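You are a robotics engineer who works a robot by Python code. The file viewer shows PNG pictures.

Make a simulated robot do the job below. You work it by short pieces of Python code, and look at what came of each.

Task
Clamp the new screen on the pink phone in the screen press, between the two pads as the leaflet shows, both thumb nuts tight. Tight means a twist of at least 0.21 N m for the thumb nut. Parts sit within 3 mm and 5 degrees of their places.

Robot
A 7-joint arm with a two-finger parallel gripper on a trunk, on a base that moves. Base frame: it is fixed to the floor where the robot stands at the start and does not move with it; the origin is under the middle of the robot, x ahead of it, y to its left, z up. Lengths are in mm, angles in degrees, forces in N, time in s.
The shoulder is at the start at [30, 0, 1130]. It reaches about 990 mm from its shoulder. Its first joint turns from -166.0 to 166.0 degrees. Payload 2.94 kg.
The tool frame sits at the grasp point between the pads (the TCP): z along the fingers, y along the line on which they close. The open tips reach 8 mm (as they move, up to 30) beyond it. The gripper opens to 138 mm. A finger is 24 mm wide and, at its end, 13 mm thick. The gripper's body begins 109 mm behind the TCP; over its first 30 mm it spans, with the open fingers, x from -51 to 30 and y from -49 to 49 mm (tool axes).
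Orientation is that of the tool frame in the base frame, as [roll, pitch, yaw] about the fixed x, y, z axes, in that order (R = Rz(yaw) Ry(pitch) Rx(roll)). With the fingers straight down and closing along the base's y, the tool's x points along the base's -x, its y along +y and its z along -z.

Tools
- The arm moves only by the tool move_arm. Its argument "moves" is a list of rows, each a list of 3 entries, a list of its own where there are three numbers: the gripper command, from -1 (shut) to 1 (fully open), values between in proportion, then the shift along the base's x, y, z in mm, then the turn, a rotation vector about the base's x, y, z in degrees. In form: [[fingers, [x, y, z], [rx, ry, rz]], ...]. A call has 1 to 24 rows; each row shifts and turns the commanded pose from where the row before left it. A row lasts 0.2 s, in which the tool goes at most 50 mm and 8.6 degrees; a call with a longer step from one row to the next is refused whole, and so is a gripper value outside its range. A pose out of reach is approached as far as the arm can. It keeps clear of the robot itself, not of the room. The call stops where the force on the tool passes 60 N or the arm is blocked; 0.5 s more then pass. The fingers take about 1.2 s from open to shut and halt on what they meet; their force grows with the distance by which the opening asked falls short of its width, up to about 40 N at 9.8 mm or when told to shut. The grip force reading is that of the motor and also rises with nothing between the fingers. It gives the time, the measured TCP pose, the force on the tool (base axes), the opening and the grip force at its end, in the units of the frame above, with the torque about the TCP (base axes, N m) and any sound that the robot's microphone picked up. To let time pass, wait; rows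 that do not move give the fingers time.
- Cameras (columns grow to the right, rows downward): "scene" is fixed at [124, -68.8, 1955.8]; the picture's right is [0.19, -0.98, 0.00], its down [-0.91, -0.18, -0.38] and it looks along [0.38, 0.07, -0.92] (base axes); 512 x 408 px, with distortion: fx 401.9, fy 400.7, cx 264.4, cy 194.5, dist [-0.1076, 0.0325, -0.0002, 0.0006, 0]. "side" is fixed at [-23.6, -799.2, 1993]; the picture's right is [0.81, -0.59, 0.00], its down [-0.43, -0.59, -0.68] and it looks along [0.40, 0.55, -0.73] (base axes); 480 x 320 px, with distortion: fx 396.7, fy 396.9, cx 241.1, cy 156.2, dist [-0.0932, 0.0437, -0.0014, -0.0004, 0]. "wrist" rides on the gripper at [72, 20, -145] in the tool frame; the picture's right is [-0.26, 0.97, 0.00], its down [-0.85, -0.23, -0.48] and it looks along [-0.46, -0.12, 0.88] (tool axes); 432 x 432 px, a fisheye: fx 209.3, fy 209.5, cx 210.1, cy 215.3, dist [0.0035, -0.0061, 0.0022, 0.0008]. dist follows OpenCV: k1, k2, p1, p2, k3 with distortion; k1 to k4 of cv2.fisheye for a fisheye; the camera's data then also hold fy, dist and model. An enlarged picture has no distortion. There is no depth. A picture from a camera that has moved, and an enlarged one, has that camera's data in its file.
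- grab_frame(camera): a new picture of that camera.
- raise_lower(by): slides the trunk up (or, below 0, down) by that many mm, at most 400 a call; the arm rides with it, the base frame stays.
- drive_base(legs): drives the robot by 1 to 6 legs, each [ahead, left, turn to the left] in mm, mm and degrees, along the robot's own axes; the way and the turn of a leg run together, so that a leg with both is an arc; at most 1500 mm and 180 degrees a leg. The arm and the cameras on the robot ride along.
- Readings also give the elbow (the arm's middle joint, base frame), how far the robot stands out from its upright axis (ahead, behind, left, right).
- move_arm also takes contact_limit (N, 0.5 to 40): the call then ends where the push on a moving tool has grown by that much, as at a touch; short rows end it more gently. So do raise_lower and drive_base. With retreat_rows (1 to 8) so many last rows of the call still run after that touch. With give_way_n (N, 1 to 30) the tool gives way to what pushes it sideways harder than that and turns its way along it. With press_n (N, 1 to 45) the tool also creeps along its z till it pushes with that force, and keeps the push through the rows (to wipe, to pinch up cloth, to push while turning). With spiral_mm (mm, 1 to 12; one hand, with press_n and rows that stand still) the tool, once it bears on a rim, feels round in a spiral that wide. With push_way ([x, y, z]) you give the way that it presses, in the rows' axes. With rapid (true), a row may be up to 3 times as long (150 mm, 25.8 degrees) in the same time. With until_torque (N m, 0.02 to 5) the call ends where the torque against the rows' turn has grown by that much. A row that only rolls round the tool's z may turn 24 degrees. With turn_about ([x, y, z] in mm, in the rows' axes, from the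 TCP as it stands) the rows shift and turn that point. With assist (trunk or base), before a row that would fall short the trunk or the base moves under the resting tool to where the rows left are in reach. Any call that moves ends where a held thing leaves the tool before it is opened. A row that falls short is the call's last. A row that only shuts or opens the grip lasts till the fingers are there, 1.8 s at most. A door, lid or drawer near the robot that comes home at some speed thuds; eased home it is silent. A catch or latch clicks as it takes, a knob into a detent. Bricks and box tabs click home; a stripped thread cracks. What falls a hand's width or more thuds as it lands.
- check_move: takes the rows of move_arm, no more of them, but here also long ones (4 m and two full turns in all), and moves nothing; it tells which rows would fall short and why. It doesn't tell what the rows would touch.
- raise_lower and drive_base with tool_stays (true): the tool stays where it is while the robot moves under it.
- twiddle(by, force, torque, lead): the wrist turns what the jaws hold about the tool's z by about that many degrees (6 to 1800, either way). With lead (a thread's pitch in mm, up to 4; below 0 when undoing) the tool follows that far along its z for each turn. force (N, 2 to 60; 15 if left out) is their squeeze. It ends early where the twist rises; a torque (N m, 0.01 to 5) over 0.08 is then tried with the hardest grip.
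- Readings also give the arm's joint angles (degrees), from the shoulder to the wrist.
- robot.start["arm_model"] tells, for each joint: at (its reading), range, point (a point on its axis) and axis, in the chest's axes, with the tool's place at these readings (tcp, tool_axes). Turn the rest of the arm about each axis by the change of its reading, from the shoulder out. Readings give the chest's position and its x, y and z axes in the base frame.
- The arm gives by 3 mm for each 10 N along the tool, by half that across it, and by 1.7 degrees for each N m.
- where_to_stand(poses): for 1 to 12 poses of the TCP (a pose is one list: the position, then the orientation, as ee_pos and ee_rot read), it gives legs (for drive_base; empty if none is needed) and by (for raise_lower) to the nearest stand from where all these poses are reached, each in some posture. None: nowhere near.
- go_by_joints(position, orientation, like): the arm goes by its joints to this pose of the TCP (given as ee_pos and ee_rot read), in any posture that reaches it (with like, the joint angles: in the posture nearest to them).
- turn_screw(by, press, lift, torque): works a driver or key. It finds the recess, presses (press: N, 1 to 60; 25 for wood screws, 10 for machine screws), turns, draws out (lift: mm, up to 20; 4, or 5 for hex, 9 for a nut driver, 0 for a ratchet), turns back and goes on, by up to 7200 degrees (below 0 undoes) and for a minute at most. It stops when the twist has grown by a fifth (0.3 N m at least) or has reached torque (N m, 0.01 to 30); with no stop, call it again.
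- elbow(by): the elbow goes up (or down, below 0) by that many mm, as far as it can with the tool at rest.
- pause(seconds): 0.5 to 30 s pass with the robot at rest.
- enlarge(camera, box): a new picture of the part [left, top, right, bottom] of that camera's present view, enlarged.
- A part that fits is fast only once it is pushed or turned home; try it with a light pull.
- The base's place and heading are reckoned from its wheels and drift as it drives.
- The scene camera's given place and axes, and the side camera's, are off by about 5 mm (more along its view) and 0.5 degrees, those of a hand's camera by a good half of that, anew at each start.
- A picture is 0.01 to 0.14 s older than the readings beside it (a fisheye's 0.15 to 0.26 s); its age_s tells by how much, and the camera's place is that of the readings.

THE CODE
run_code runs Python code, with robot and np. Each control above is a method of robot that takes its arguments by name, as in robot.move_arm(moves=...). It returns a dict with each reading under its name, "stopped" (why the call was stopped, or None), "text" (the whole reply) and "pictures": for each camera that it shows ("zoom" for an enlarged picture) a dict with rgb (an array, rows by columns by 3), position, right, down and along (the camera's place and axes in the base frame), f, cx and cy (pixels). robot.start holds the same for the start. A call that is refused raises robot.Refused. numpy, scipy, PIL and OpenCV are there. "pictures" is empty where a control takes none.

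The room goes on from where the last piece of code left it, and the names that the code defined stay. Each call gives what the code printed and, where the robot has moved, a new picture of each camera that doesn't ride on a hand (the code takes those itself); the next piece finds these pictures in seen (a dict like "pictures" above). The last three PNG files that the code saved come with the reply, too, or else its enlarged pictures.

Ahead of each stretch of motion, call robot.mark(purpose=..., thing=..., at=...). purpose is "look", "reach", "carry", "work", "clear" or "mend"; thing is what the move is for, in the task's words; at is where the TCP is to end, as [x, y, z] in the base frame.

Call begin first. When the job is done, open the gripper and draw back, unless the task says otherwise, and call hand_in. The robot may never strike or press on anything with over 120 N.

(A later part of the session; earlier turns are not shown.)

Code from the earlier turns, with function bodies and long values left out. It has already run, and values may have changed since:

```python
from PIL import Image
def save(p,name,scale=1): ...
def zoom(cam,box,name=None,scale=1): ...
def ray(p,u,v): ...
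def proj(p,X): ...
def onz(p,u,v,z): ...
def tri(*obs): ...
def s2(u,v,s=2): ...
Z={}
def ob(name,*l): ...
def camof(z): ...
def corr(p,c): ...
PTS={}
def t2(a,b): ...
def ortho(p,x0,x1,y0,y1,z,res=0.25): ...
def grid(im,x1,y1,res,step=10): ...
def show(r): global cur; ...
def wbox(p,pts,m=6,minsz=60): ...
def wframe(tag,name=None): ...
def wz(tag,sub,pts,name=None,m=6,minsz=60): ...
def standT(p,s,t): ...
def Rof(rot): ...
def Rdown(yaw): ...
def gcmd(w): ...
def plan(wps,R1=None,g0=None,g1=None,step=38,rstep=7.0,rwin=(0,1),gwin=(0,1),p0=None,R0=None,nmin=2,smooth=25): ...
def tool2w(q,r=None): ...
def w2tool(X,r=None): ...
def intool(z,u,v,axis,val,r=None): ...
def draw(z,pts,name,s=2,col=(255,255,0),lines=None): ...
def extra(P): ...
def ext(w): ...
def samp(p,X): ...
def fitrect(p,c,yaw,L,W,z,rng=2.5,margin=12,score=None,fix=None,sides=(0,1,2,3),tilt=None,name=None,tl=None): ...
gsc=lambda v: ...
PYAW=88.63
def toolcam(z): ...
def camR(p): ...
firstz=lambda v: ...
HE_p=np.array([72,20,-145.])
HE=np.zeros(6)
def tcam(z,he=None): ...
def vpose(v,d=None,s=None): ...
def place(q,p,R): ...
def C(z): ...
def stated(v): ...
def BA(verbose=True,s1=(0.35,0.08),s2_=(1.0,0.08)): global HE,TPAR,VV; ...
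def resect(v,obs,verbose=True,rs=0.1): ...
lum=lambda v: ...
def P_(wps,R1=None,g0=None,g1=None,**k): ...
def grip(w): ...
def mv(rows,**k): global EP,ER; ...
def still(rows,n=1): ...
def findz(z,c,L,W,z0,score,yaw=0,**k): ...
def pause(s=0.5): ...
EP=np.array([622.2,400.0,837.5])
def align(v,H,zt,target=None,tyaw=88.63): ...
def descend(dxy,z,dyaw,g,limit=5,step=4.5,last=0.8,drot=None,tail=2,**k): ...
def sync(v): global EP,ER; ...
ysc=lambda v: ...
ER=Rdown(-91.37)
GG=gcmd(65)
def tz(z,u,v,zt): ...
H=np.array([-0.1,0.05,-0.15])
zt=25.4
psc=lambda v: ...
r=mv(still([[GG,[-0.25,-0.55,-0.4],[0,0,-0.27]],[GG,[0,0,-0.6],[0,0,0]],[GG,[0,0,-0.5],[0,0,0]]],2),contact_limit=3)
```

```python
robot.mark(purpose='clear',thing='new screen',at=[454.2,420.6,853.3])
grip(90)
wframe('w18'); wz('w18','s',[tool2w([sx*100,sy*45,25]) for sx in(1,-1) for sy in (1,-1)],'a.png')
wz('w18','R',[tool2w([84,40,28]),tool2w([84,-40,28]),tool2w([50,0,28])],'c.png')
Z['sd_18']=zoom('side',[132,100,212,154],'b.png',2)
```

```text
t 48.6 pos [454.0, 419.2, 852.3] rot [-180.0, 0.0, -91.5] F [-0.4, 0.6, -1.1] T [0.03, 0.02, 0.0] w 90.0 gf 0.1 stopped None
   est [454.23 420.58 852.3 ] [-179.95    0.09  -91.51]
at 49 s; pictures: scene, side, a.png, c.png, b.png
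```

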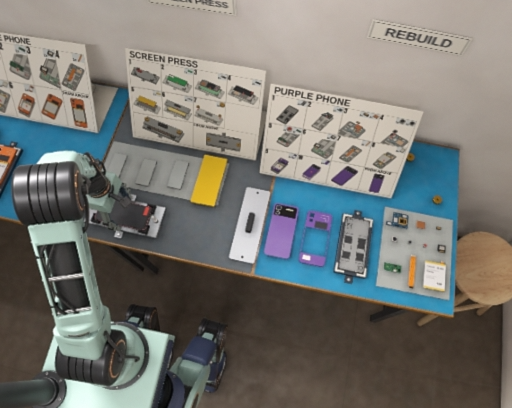

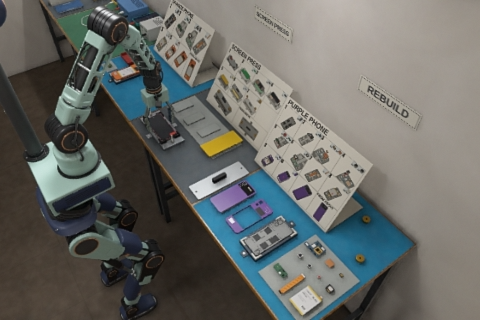

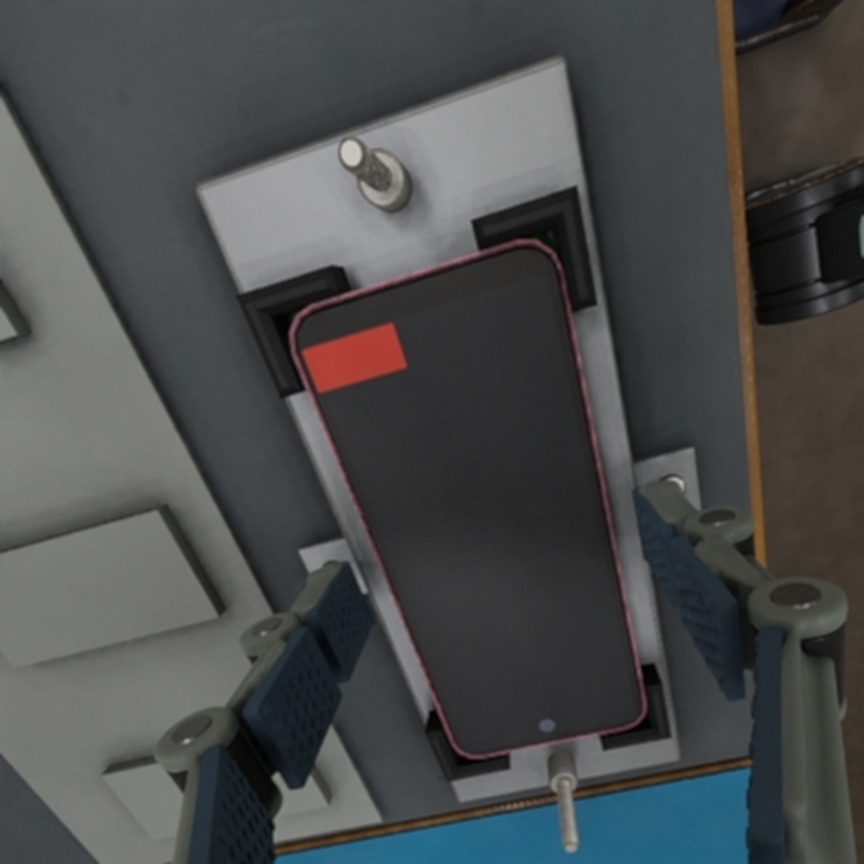

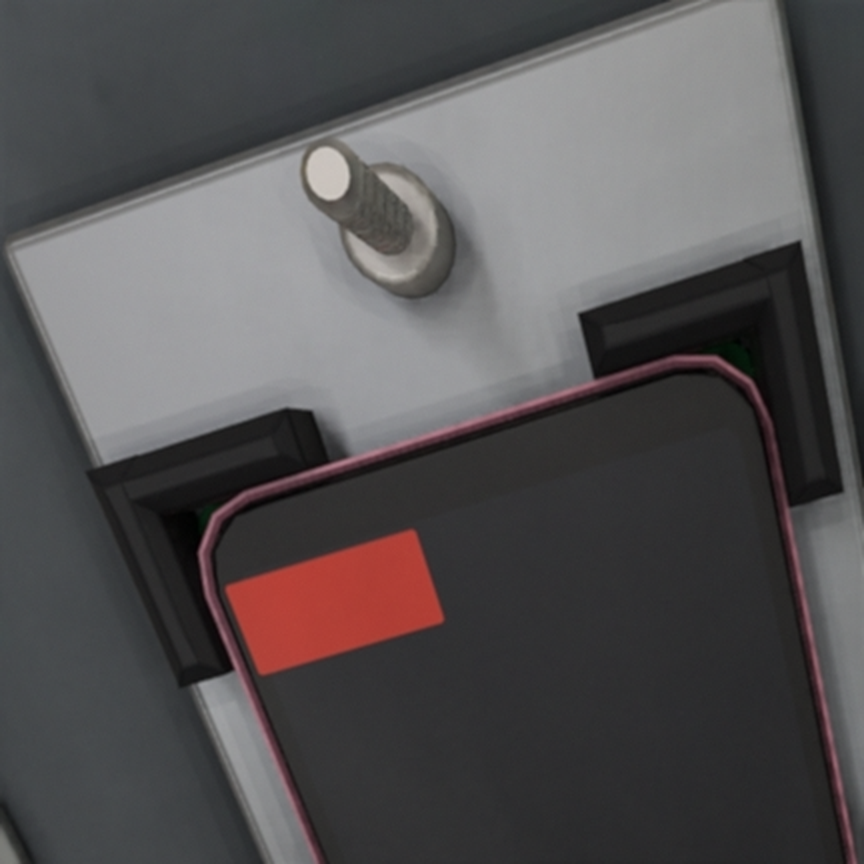

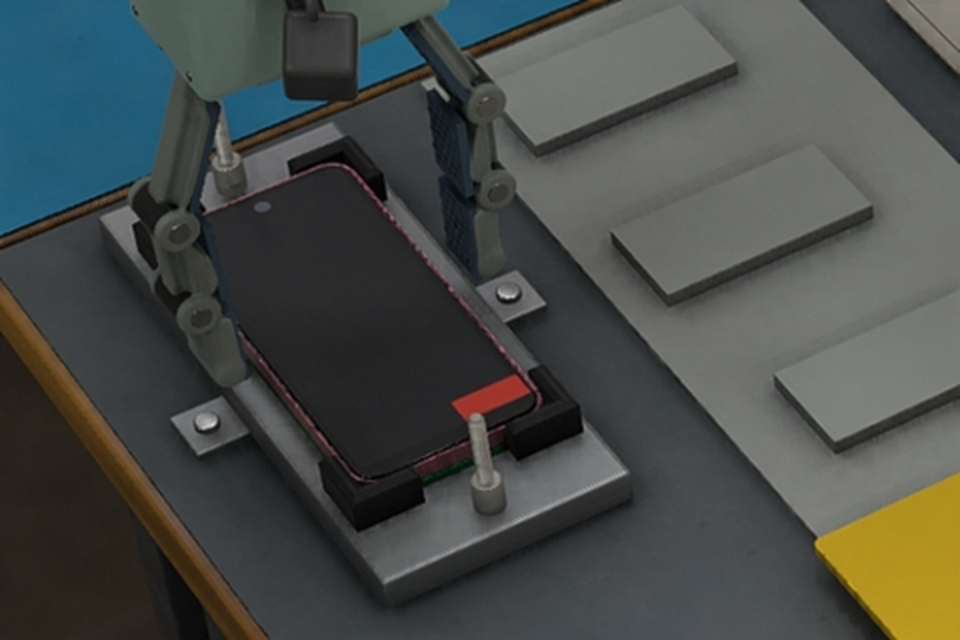

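```python
resect('w18',[('w18_s','studL',570,844),('w18_s','cFL',457,802),('w18_s','cNL',679,759),('w18_R','studR',328,173),('w18_R','cFR',5,243),('w18_s','cNR',564,57)])
print(tri((C('sd_18'),*s2(262,206)),(C('w18_s'),*s2(547,725))))
print(tri((C('sd_18'),*s2(452,402)),(C('w18_R'),*s2(445,623))),tri((C('sd_18'),*s2(515,374)),(C('w18_R'),*s2(262,676))))
sync('w18')
robot.mark(purpose='reach',thing='yellow pad',at=[616.6,192.7,837.4])
rows=still(P_([[454.5,420,897],[616.6,192.7,890],[616.6,192.7,837.4]],Rdown(178.64),gcmd(90),step=38,rwin=(0.1,0.82),smooth=35,rstep=8.3),2)
print(len(rows)); r=mv(rows)
wframe('w19'); wz('w19','y',[tool2w([sx*86,sy*41,23]) for sx in(1,-1) for sy in (1,-1)],'a.png')
Z['sd_19']=zoom('side',[132,100,212,154],'b.png',2)
H,zt=findz('w19_y',[0,0],166.4,76.3,23.5,ysc,rng=2.5)
```

```text
w18 offset [-0.03  1.31  1.72  0.09 -0.    0.01] pose [453.97 420.51 854.02] stated [ 0.92  0.17  2.92  0.01 -0.01 -0.01] res [-0.1  1.6  1.1 -0.5 -0.2  0.1  0.1 -0.1  0.2 -0.2 -1.   0.5]
(array([455.75, 493.9 , 825.3 ]), [0.03912799312823678, 0.0391279931282097])
(array([461.56, 358.93, 825.09]), [0.08048187019299423, 0.08048187019291206]) (array([487.43, 358.26, 825.39]), [0.17222188242773545, 0.172221882427775])
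20
t 52.7 pos [617.2, 192.7, 836.6] rot [180.0, -0.3, 178.4] F [-0.4, 0.3, 1.1] T [-0.02, 0.0, 0.01] w 90.0 gf 0.0 stopped None
   est [616.6 192.7 837.4] [180.     0.   178.64]
rect [  0.46  -0.01  -0.26 166.64  76.05] n [18, 18, 48, 48] of [18, 18, 48, 48]
  z in tool 22.55
at 53 s; pictures: scene, side, a.png, b.png
```

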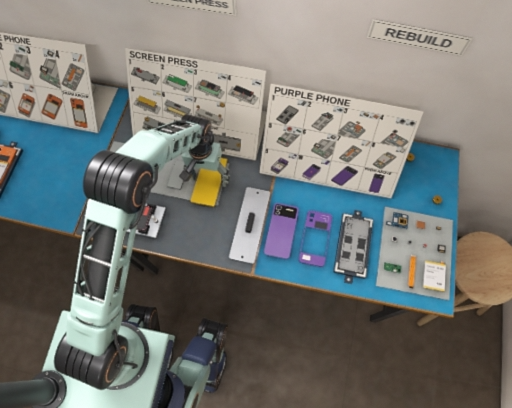

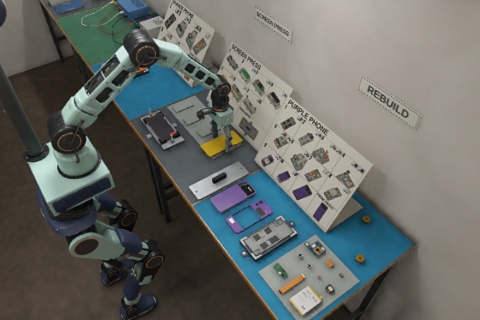

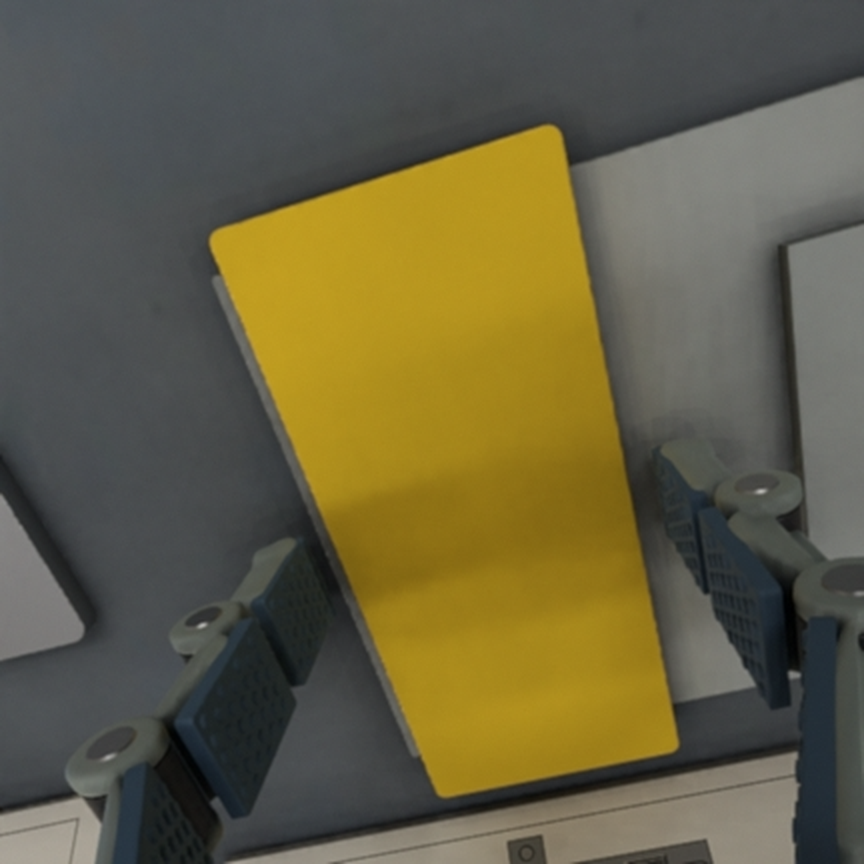

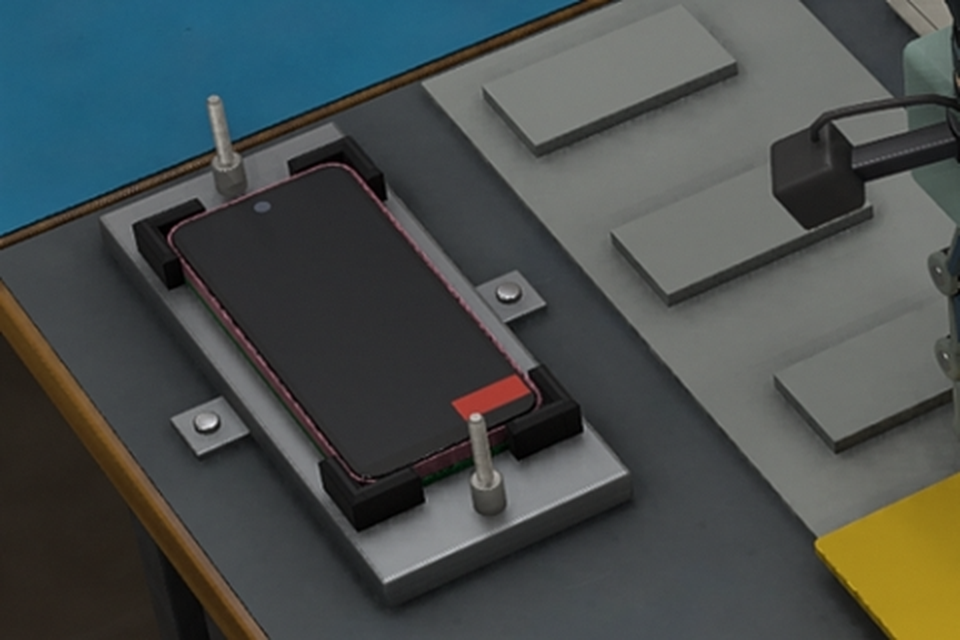

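```python
wz('w19','top',[[620,75,807],[620,-5,807],[380,80,807],[380,0,807]],'c.png')
GG=gcmd(69); r=grip(69); assert 74<r['grip_width']<78
robot.mark(purpose='carry',thing='yellow pad',at=[454.6,420.5,854])
pre=[[GG,[0,0,d],[0,0,0]] for d in (1.5,3.5)]
rows=plan([[615,196,904],[454.6,420.9,904],[454.6,420.9,873]],Rdown(PYAW+180),GG,p0=EP+[0,0,5],R0=ER,step=38,rwin=(0.14,0.85),smooth=45,rstep=8)
rows=still(pre+rows,2); print(len(rows)); r=mv(rows)
wframe('w20'); wz('w20','y',[tool2w([sx*105,sy*48,25]) for sx in(1,-1) for sy in (1,-1)],'a.png')
wz('w20','R',[PTS[n] for n in['cFR','cNR','studR']]+[[454,370,812]],'b.png')
H,zt=findz('w20_y',[0.4,0],166.6,76.1,22.6,ysc,rng=2)
```

```text
t 53.5 pos [617.3, 192.7, 836.7] rot [180.0, -0.3, 178.4] F [-0.3, 0.9, -0.4] T [0.03, 0.02, 0.0] w 76.1 gf 23.5 stopped None
   est [616.6 192.7 837.4] [180.     0.   178.64]
23
t 58.2 pos [455.1, 419.7, 873.3] rot [-179.9, 0.1, -91.7] F [-0.8, -0.7, -0.7] T [-0.02, -0.01, -0.03] w 76.1 gf 24.0 stopped None
   est [454.6 420.9 873. ] [-180.      0.    -91.37]
rect [  0.19  -0.24  -0.22 166.49  76.21] n [15, 14, 33, 39] of [18, 18, 48, 48]
  z in tool 22.7
at 58 s; pictures: scene, side, c.png, a.png, b.png
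```

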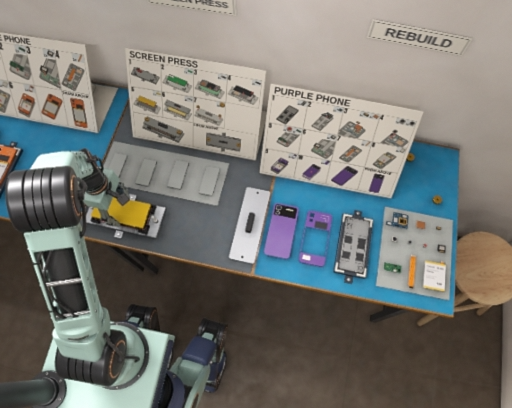

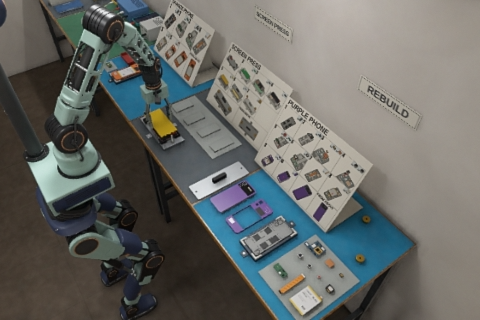

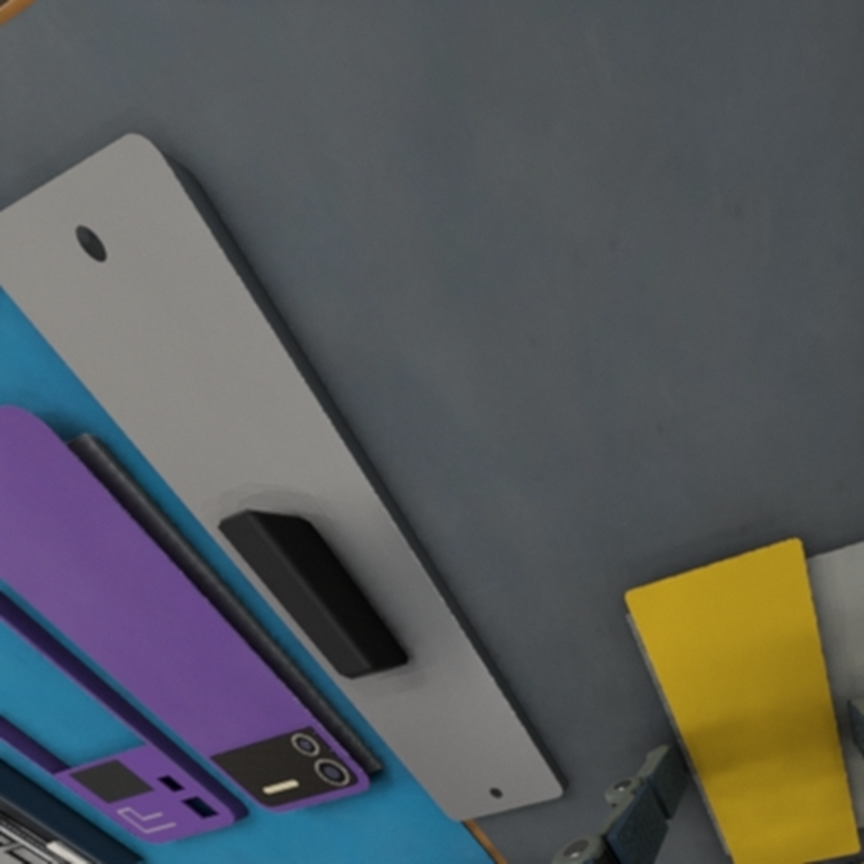

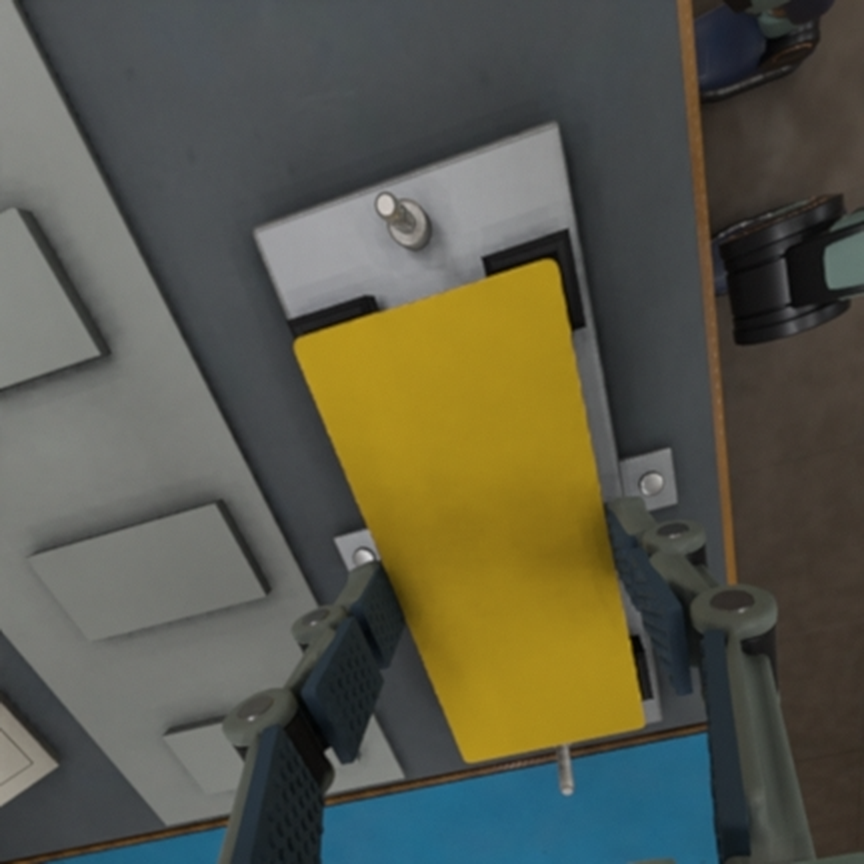

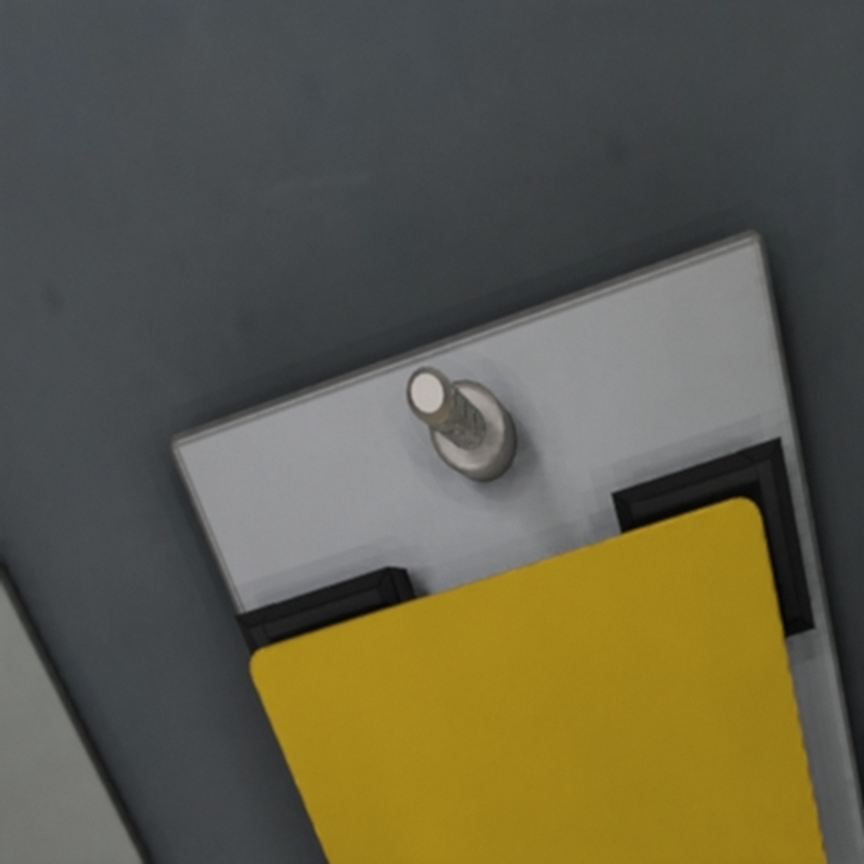

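```python
resect('w20',[('w20_y','studL',567,789),('w20_y','cNL',662,720),('w20_R','studR',427,393),('w20_R','cFR',171,438),('w20_R','cNR',757,231),('w20_y','boltN',651,483),('w20_y','rackFL',165,826),('w20_y','rackNL',405,778)])
dxy,dyaw=align('w20',H,zt,target=np.array([454.5,420.5]))
assert np.hypot(*dxy)<2.5 and abs(dyaw)<1
sync('w20')
robot.mark(purpose='carry',thing='yellow pad',at=[454.4,420.7,852.5])
r=descend(dxy,851.6,dyaw,GG,limit=3,step=4,last=0.6); print(r.get('mean force'))
wframe('w21'); wz('w21','y',[tool2w([sx*105,sy*48,25]) for sx in(1,-1) for sy in (1,-1)],'a.png')
Z['sd_21']=zoom('side',[132,100,212,154],'b.png',2)
```

```text
w20 offset [-0.28  1.1  -0.5   0.11  0.08 -0.05] pose [454.82 420.8  872.8 ] stated [ 0.55  0.99 -0.66 -0.    0.05 -0.07] res [ 0.   1.1 -0.3  0.1  0.1 -1.5 -0.   0.5 -0.2  0.4  0.5  0.3  0.6 -0.7 -0.5 -0.3]
part at [455.06 420.68 850.1 ] yaw 88.47371486262438 tool tilt [0.02 0.2 ] -> shift [-0.56 -0.18] turn 0.1562851373756189
t 60.4 pos [454.4, 419.7, 854.0] rot [180.0, 0.1, -91.3] F [0.8, 0.8, 0.4] T [-0.05, 0.04, -0.04] w 76.1 gf 23.9 stopped stopped in row 9: the force on the tool changed by as much as was asked; the commanded pose now lies on the row's line, as far along as the tool got
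   est [454.26 420.61 854.  ] [-179.98    0.2   -91.59]
None
at 60 s; pictures: scene, side, a.png, b.png
```

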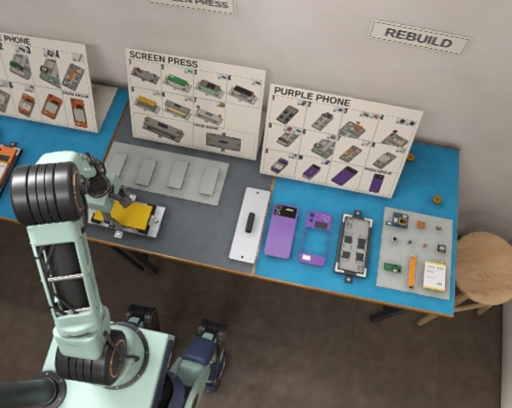

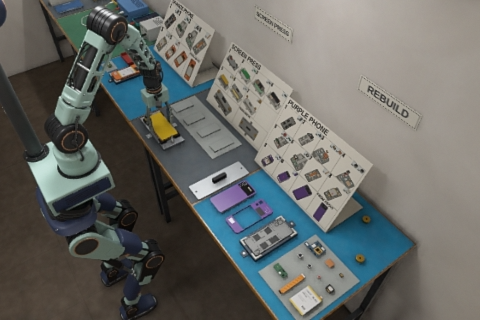

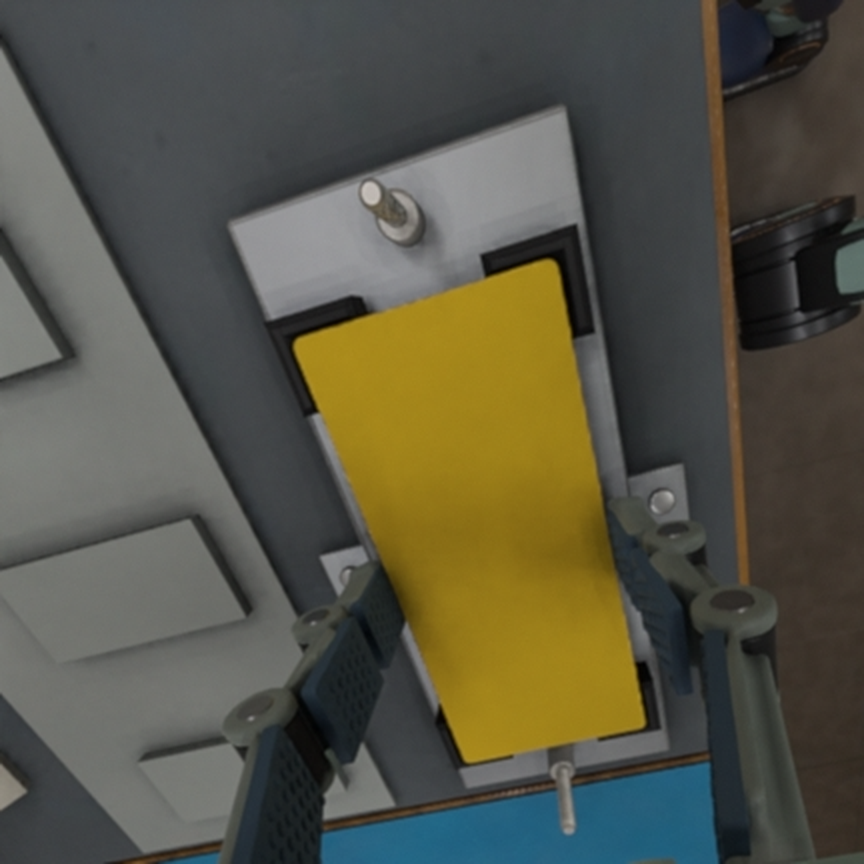

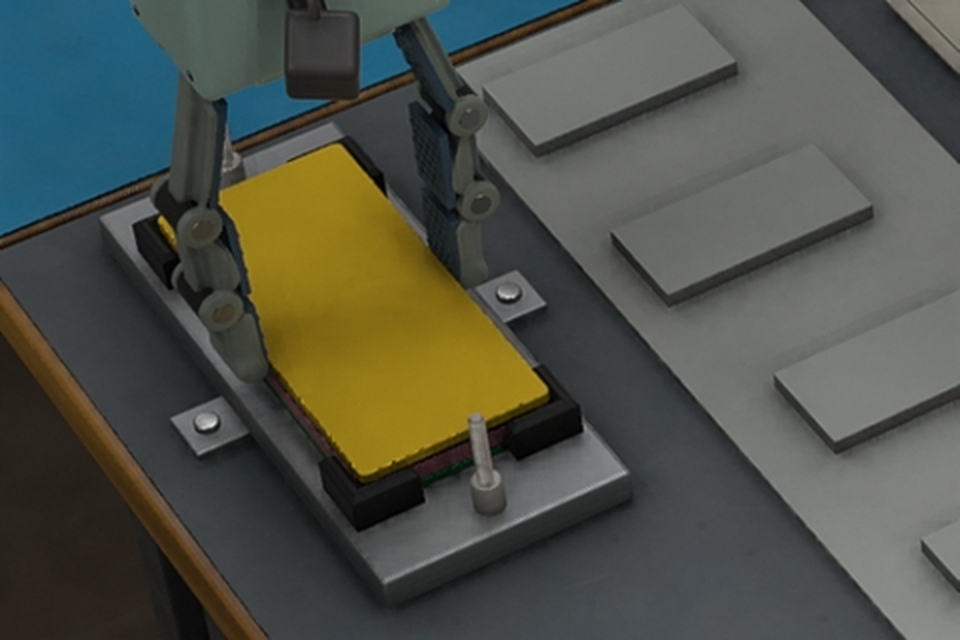

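```python
resect('w21',[('w21_y','studL',569,827),('w21_y','cNL',669,749),('w21_y','cFL',467,789),('w21_y','studR',371,192),('w21_y','cFR',228,222),('w21_y','cNR',565,105),('w21_y','boltN',661,501),('w21_y','rackNL',396,808)])
dxy,dyaw=align('w21',H,zt,target=np.array([454.5,420.5]))
assert np.hypot(*dxy)<1 and abs(dyaw)<0.6
sync('w21')
robot.mark(purpose='clear',thing='yellow pad',at=[454.4,420.7,853.5])
grip(88)
wframe('w22'); wz('w22','y',[tool2w([sx*105,sy*48,25]) for sx in(1,-1) for sy in (1,-1)],'a.png')
Z['sd_22']=zoom('side',[132,100,212,154],'b.png',2)
findz('w22_y',[0.4,0],166.5,76.2,24.6,ysc,rng=2)
print('holes from hand',onz(C('w19_top'),*s2(91,243),807.4),onz(C('w19_top'),*s2(496,793),807.4))
ims=[]
for zz in (807.4,825.4):
    ims.append(np.concatenate([grid(ortho(C(z),455,545,10,65,zz,0.2),545,65,0.2) for z in('sc_top','sd_top','w19_top')],1))
Image.fromarray(np.concatenate(ims,0)).save('c.png')
```

```text
w21 offset [-0.    0.49  0.52 -0.01  0.06 -0.05] pose [454.4  420.19 854.52] stated [ 1.35 -0.12 -0.51 -0.16  0.09  0.04] res [ 0.   1.6 -0.1  0.2 -0.1 -0.6  0.1  0.   0.1 -0.1 -0.5  0.1  0.8 -0.1 -0.3 -1.3]
part at [454.61 420.03 831.82] yaw 88.8764315537694 tool tilt [-0.06  0.09] -> shift [-0.11  0.47] turn -0.24643155376939774
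t 61.0 pos [454.4, 419.7, 854.0] rot [180.0, 0.1, -91.3] F [0.2, -0.3, -0.8] T [0.02, -0.02, -0.03] w 87.8 gf 0.6 stopped None
   est [454.4  420.19 854.52] [179.94   0.08 -91.35]
rect [ -0.82  -0.62  -0.26 166.5   76.2 ] n [13, 12, 37, 35] of [18, 18, 48, 48]
  z in tool 25.14
holes from hand [396.99  41.24 807.4 ] [604.86  36.26 807.4 ]
at 61 s; pictures: scene, side, a.png, b.png, c.png
```

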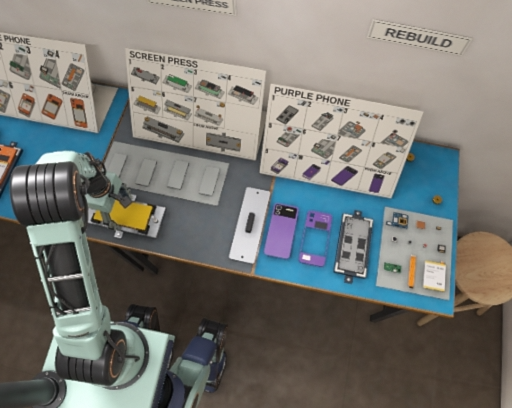

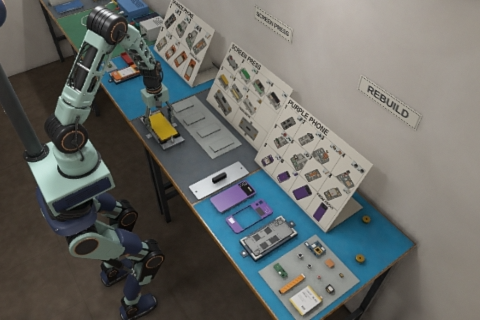

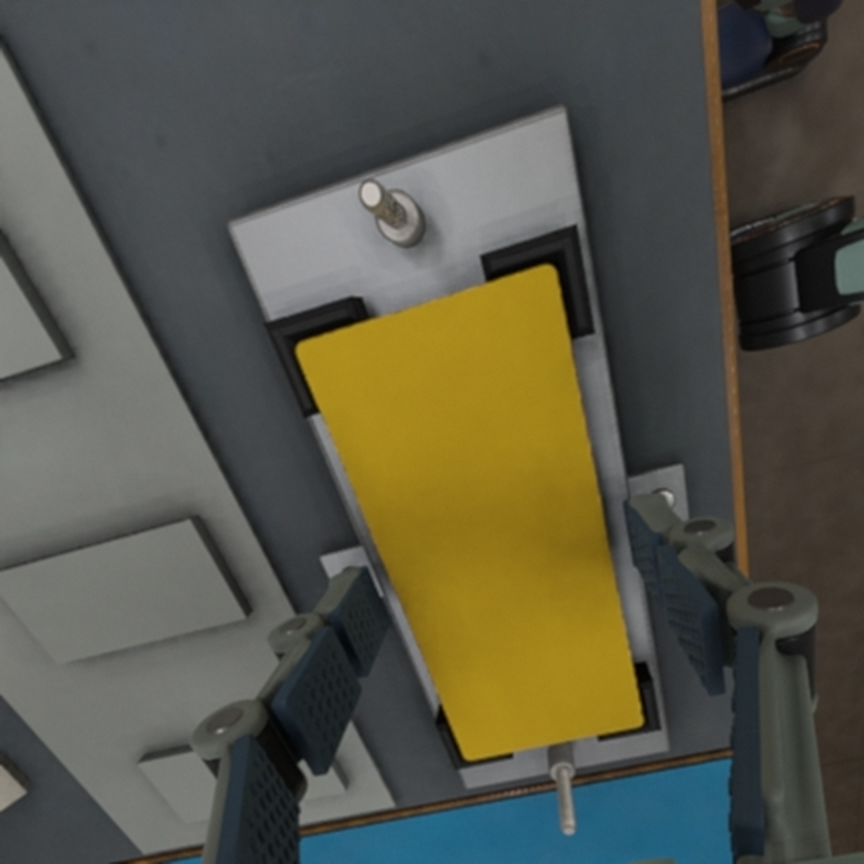

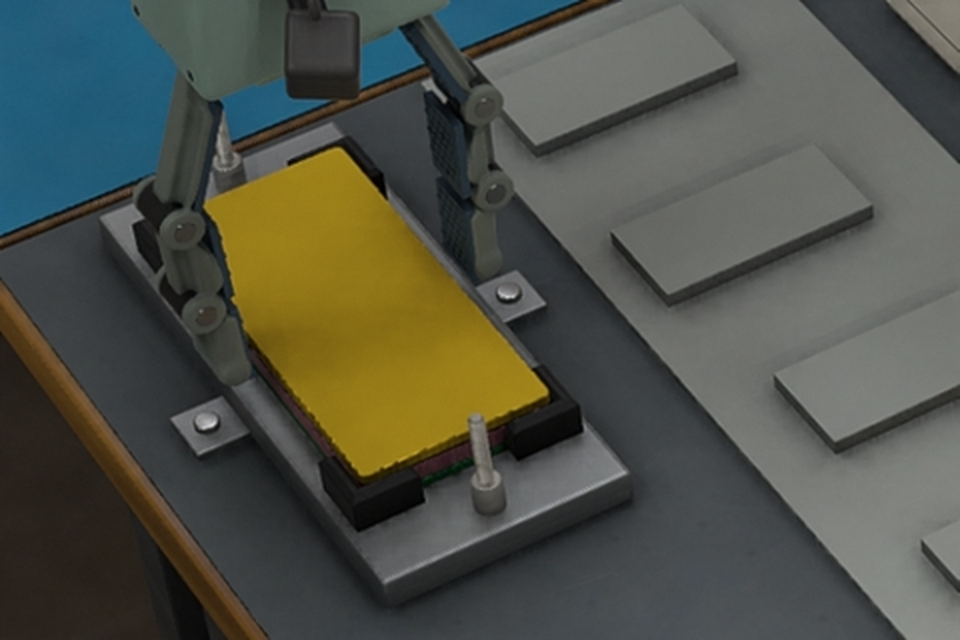

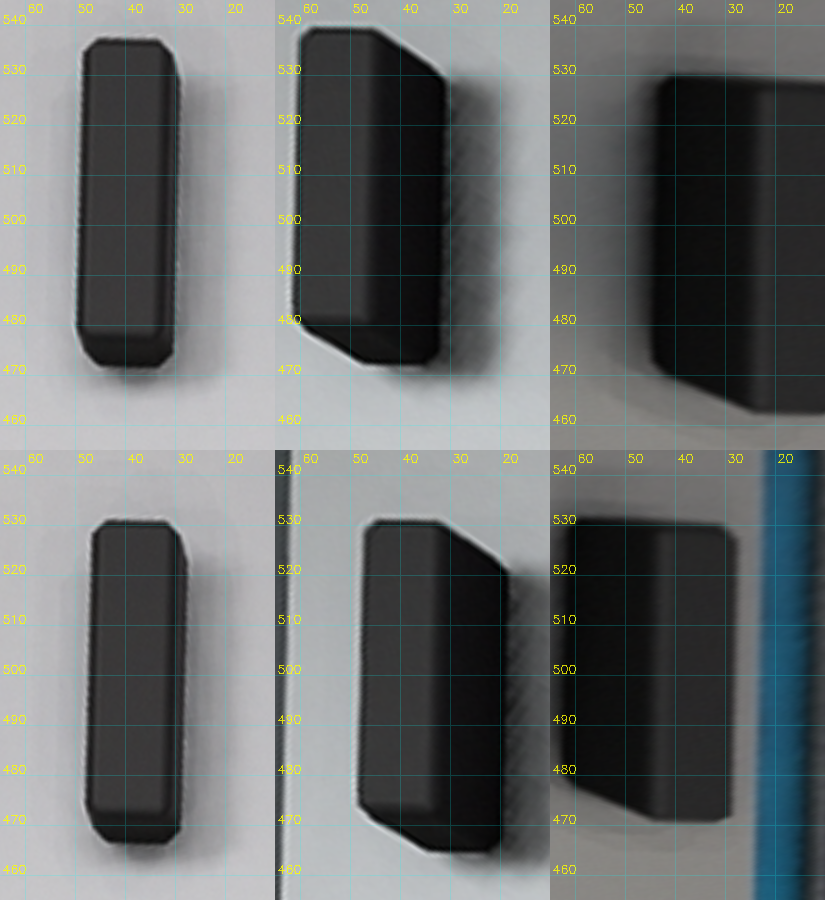

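```python
robot.mark(purpose='reach',thing='top plate',at=[500.9,38.6,839])
rows=still(P_([[454.5,420,908],[500.9,38.6,898],[500.9,38.6,839]],Rdown(178.62),gcmd(88),gcmd(32),gwin=(0.2,0.7),step=42,rwin=(0.1,0.82),smooth=40,rstep=8.3),2)
print(len(rows),robot.check_move(moves=rows)['text']); r=mv(rows); print(r['joint angles'])
wframe('w23','a.png'); wz('w23','N',[tool2w([104,0,31.6])],'b.png',minsz=72); wz('w23','F',[tool2w([-104,0,31.6])],'c.png',minsz=72)
```

```text
20 every row is in reach
t 65.1 pos [502.0, 39.1, 838.9] rot [-179.7, -0.1, 178.8] F [-0.1, -0.2, 0.5] T [0.01, -0.01, -0.01] w 31.8 gf 0.0 stopped None
   est [500.9  38.6 839. ] [180.     0.   178.62]
[27.1, 40.2, 0.0, 105.9, -0.5, 33.9, -25.5]
at 65 s; pictures: scene, side, a.png, b.png, c.png
```

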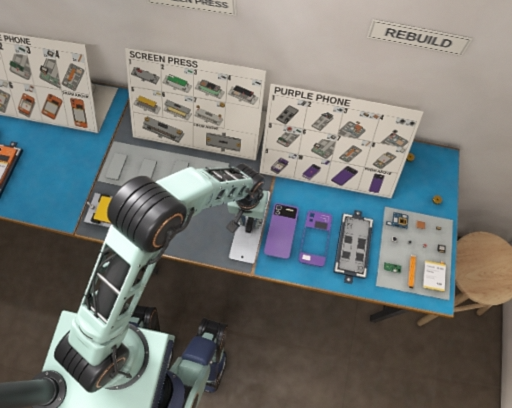

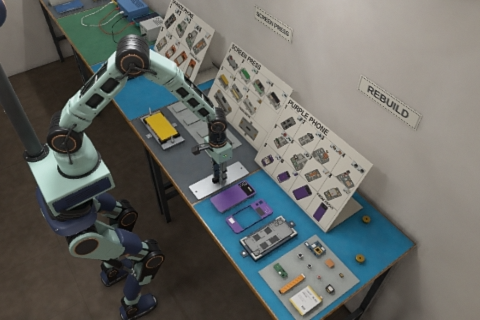

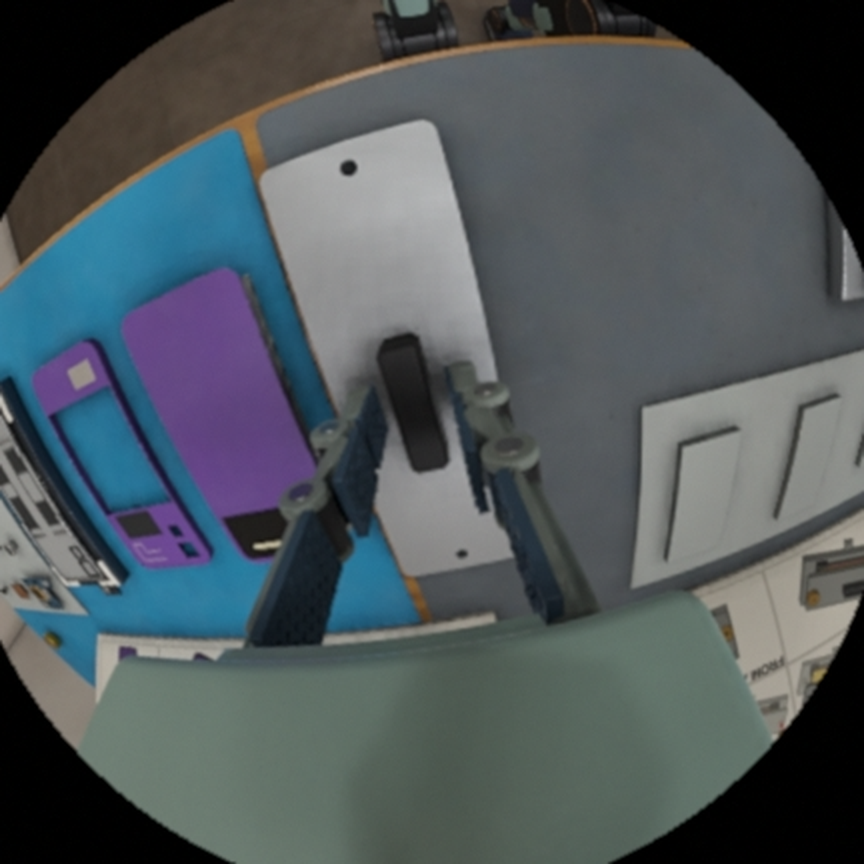

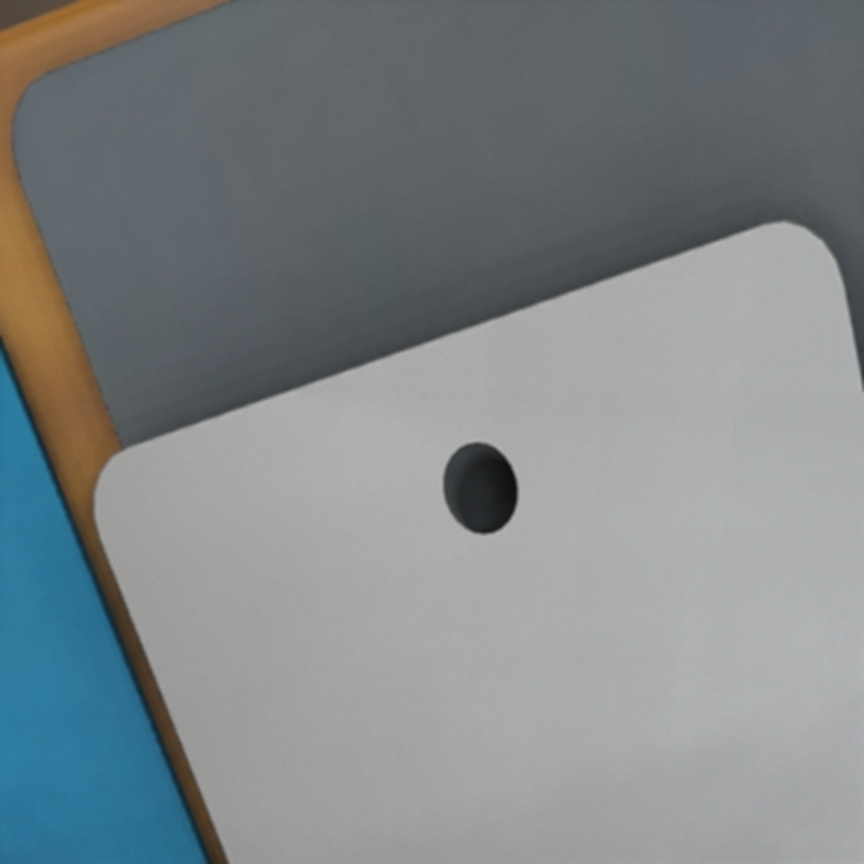

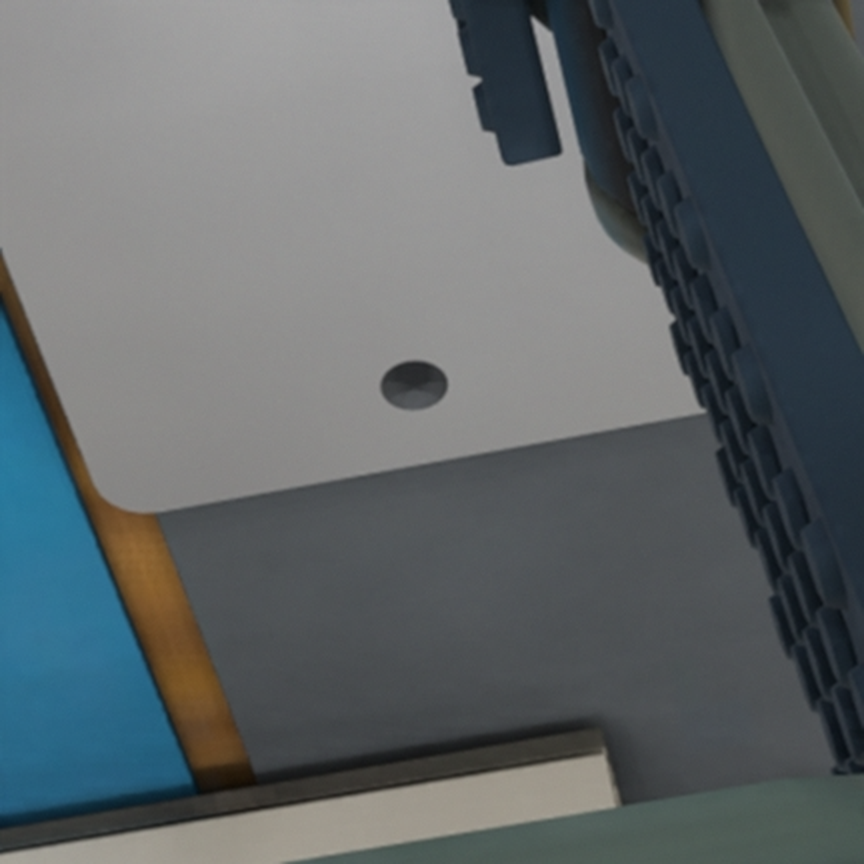

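```python
from scipy import ndimage as ndi
def blob(z,u,v,dark=True,R=70,frac=0.5):
    im=Z[z]['rgb'].astype(float).mean(2); u,v=s2(u,v); u=int(u);v=int(v);R=R//2
    a=im[v-R:v+R,u-R:u+R]; bg=np.median(np.r_[a[0],a[-1],a[:,0],a[:,-1]]); fg=np.median(a[R-4:R+5,R-4:R+5])
    th=bg+(fg-bg)*frac; m=(a<th) if dark else (a>th); l,_=ndi.label(m); m=ndi.binary_fill_holes(l==l[R,R])
    yy,xx=np.nonzero(m); return (xx.mean()+u-R)*2+0.5,(yy.mean()+v-R)*2+0.5,m,(u-R,v-R)
def holes(zN,uvN,zF,uvF,D=207.9,z0=31.6):
    a=blob(zN,*uvN,frac=0.4);b=blob(zF,*uvF,frac=0.4); zt=z0
    for i in range(6):
        A_=tz(zN,a[0],a[1],zt);B_=tz(zF,b[0],b[1],zt); s=np.linalg.norm(A_-B_)/D; d=zt-(HE_p[2]+HE[2]); zt+=d/s-d
    yy,xx=np.nonzero(a[2]); Q=np.array([tz(zN,(x+a[3][0])*2+.5,(y+a[3][1])*2+.5,zt) for x,y in zip(xx[::3],yy[::3])])
    print('holes',A_,B_,'mid',(A_+B_)/2,'yaw',np.degrees(np.arctan2(A_[1]-B_[1],A_[0]-B_[0])),'dia',4*Q[:,:2].std(0)); return A_,B_
hN,hF=holes('w23_N',(481,488),'w23_F',(414,385))
m=(hN+hF)/2; d=ER.apply([m[0],m[1],0]); print(d)
assert np.linalg.norm(d)<3
GG=-1
robot.mark(purpose='reach',thing='top plate',at=[500.9,38.6,839])
mv([[gcmd(24),[float(d[0]),float(d[1]),0],[0,0,0]],[GG,[0,0,0],[0,0,0]],[GG,[0,0,0],[0,0,0]]])
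wframe('w24'); wz('w24','N',[tool2w([104,0,31.6])],'b.png',minsz=72); wz('w24','F',[tool2w([-104,0,31.6])],'c.png',minsz=72)
```

```text
holes [105.45   0.49  31.6 ] [-102.45    0.27   31.6 ] mid [ 1.5   0.38 31.6 ] yaw 0.06146106202643339 dia [7.31 7.22]
[-1.49  0.42  0.  ]
t 66.4 pos [499.5, 40.3, 838.5] rot [-179.7, -0.1, 178.8] F [-0.4, -0.5, 0.8] T [-0.02, 0.0, -0.02] w 17.7 gf 39.7 stopped None
   est [499.41  39.02 839.  ] [180.     0.   178.62]
at 66 s; pictures: scene, side, b.png, c.png
```

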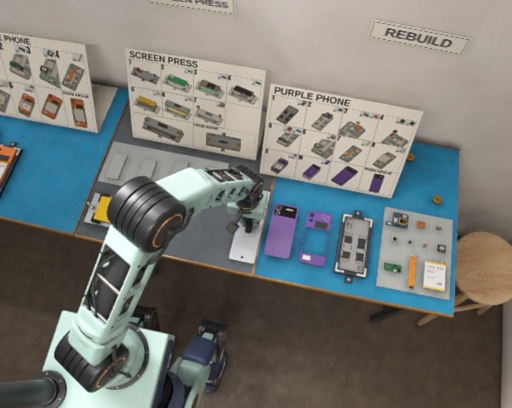

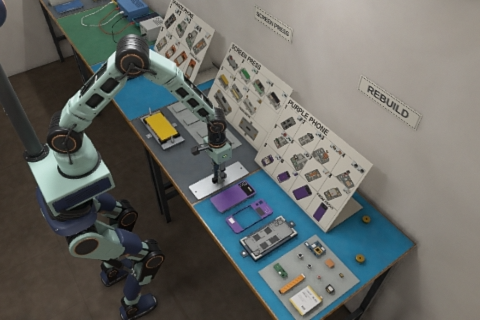

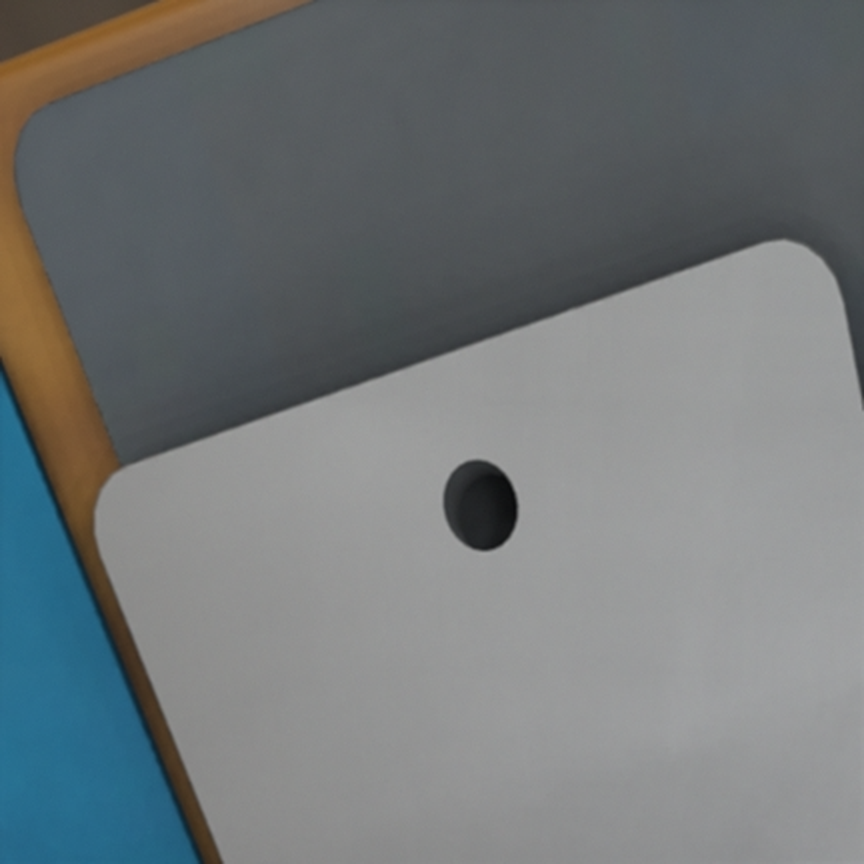

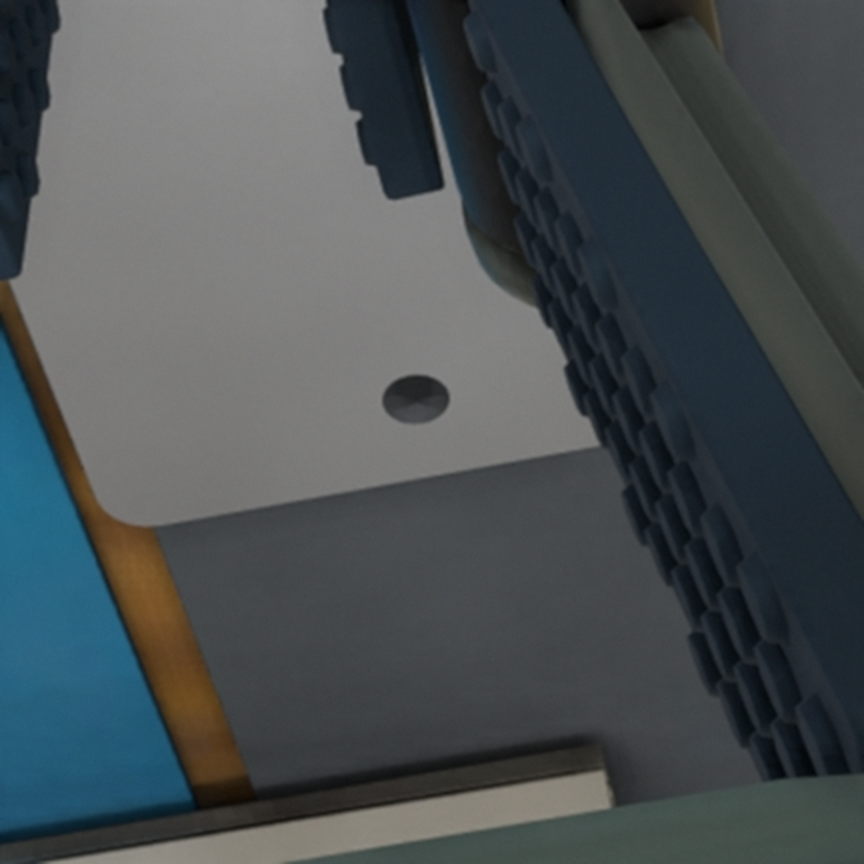

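```python
hN,hF=holes('w24_N',(481,505),'w24_F',(416,398))
m=(hN+hF)/2; EP=np.array([500.9,38.6,839.])-ER.apply([m[0],m[1],0]); print(EP)
tgt=np.array([454.6,420.6,0])-Rdown(PYAW+180).apply([m[0],m[1],0]); print(tgt)
robot.mark(purpose='carry',thing='top plate',at=[454.6,420.6,867])
pre=[[GG,[0,0,d],[0,0,0]] for d in (1.5,3.5)]
rows=plan([[499,45,928],[tgt[0],tgt[1],928],[tgt[0],tgt[1],900]],Rdown(PYAW+180),GG,p0=EP+[0,0,5],R0=ER,step=38,rwin=(0.16,0.85),smooth=45,rstep=8)
print(len(rows)); rows=still(pre+rows,2); print(len(rows),robot.check_move(moves=rows[:24])['text'])
```

```text
holes [104.05   0.09  30.95] [-103.85    0.11   30.95] mid [ 0.1   0.1  30.95] yaw -0.004603878782975374 dia [7.29 7.23]
[501.   38.5 839. ]
[454.7 420.7  -0. ]
20
24 every row is in reach
at 66 s; pictures: scene, side
```

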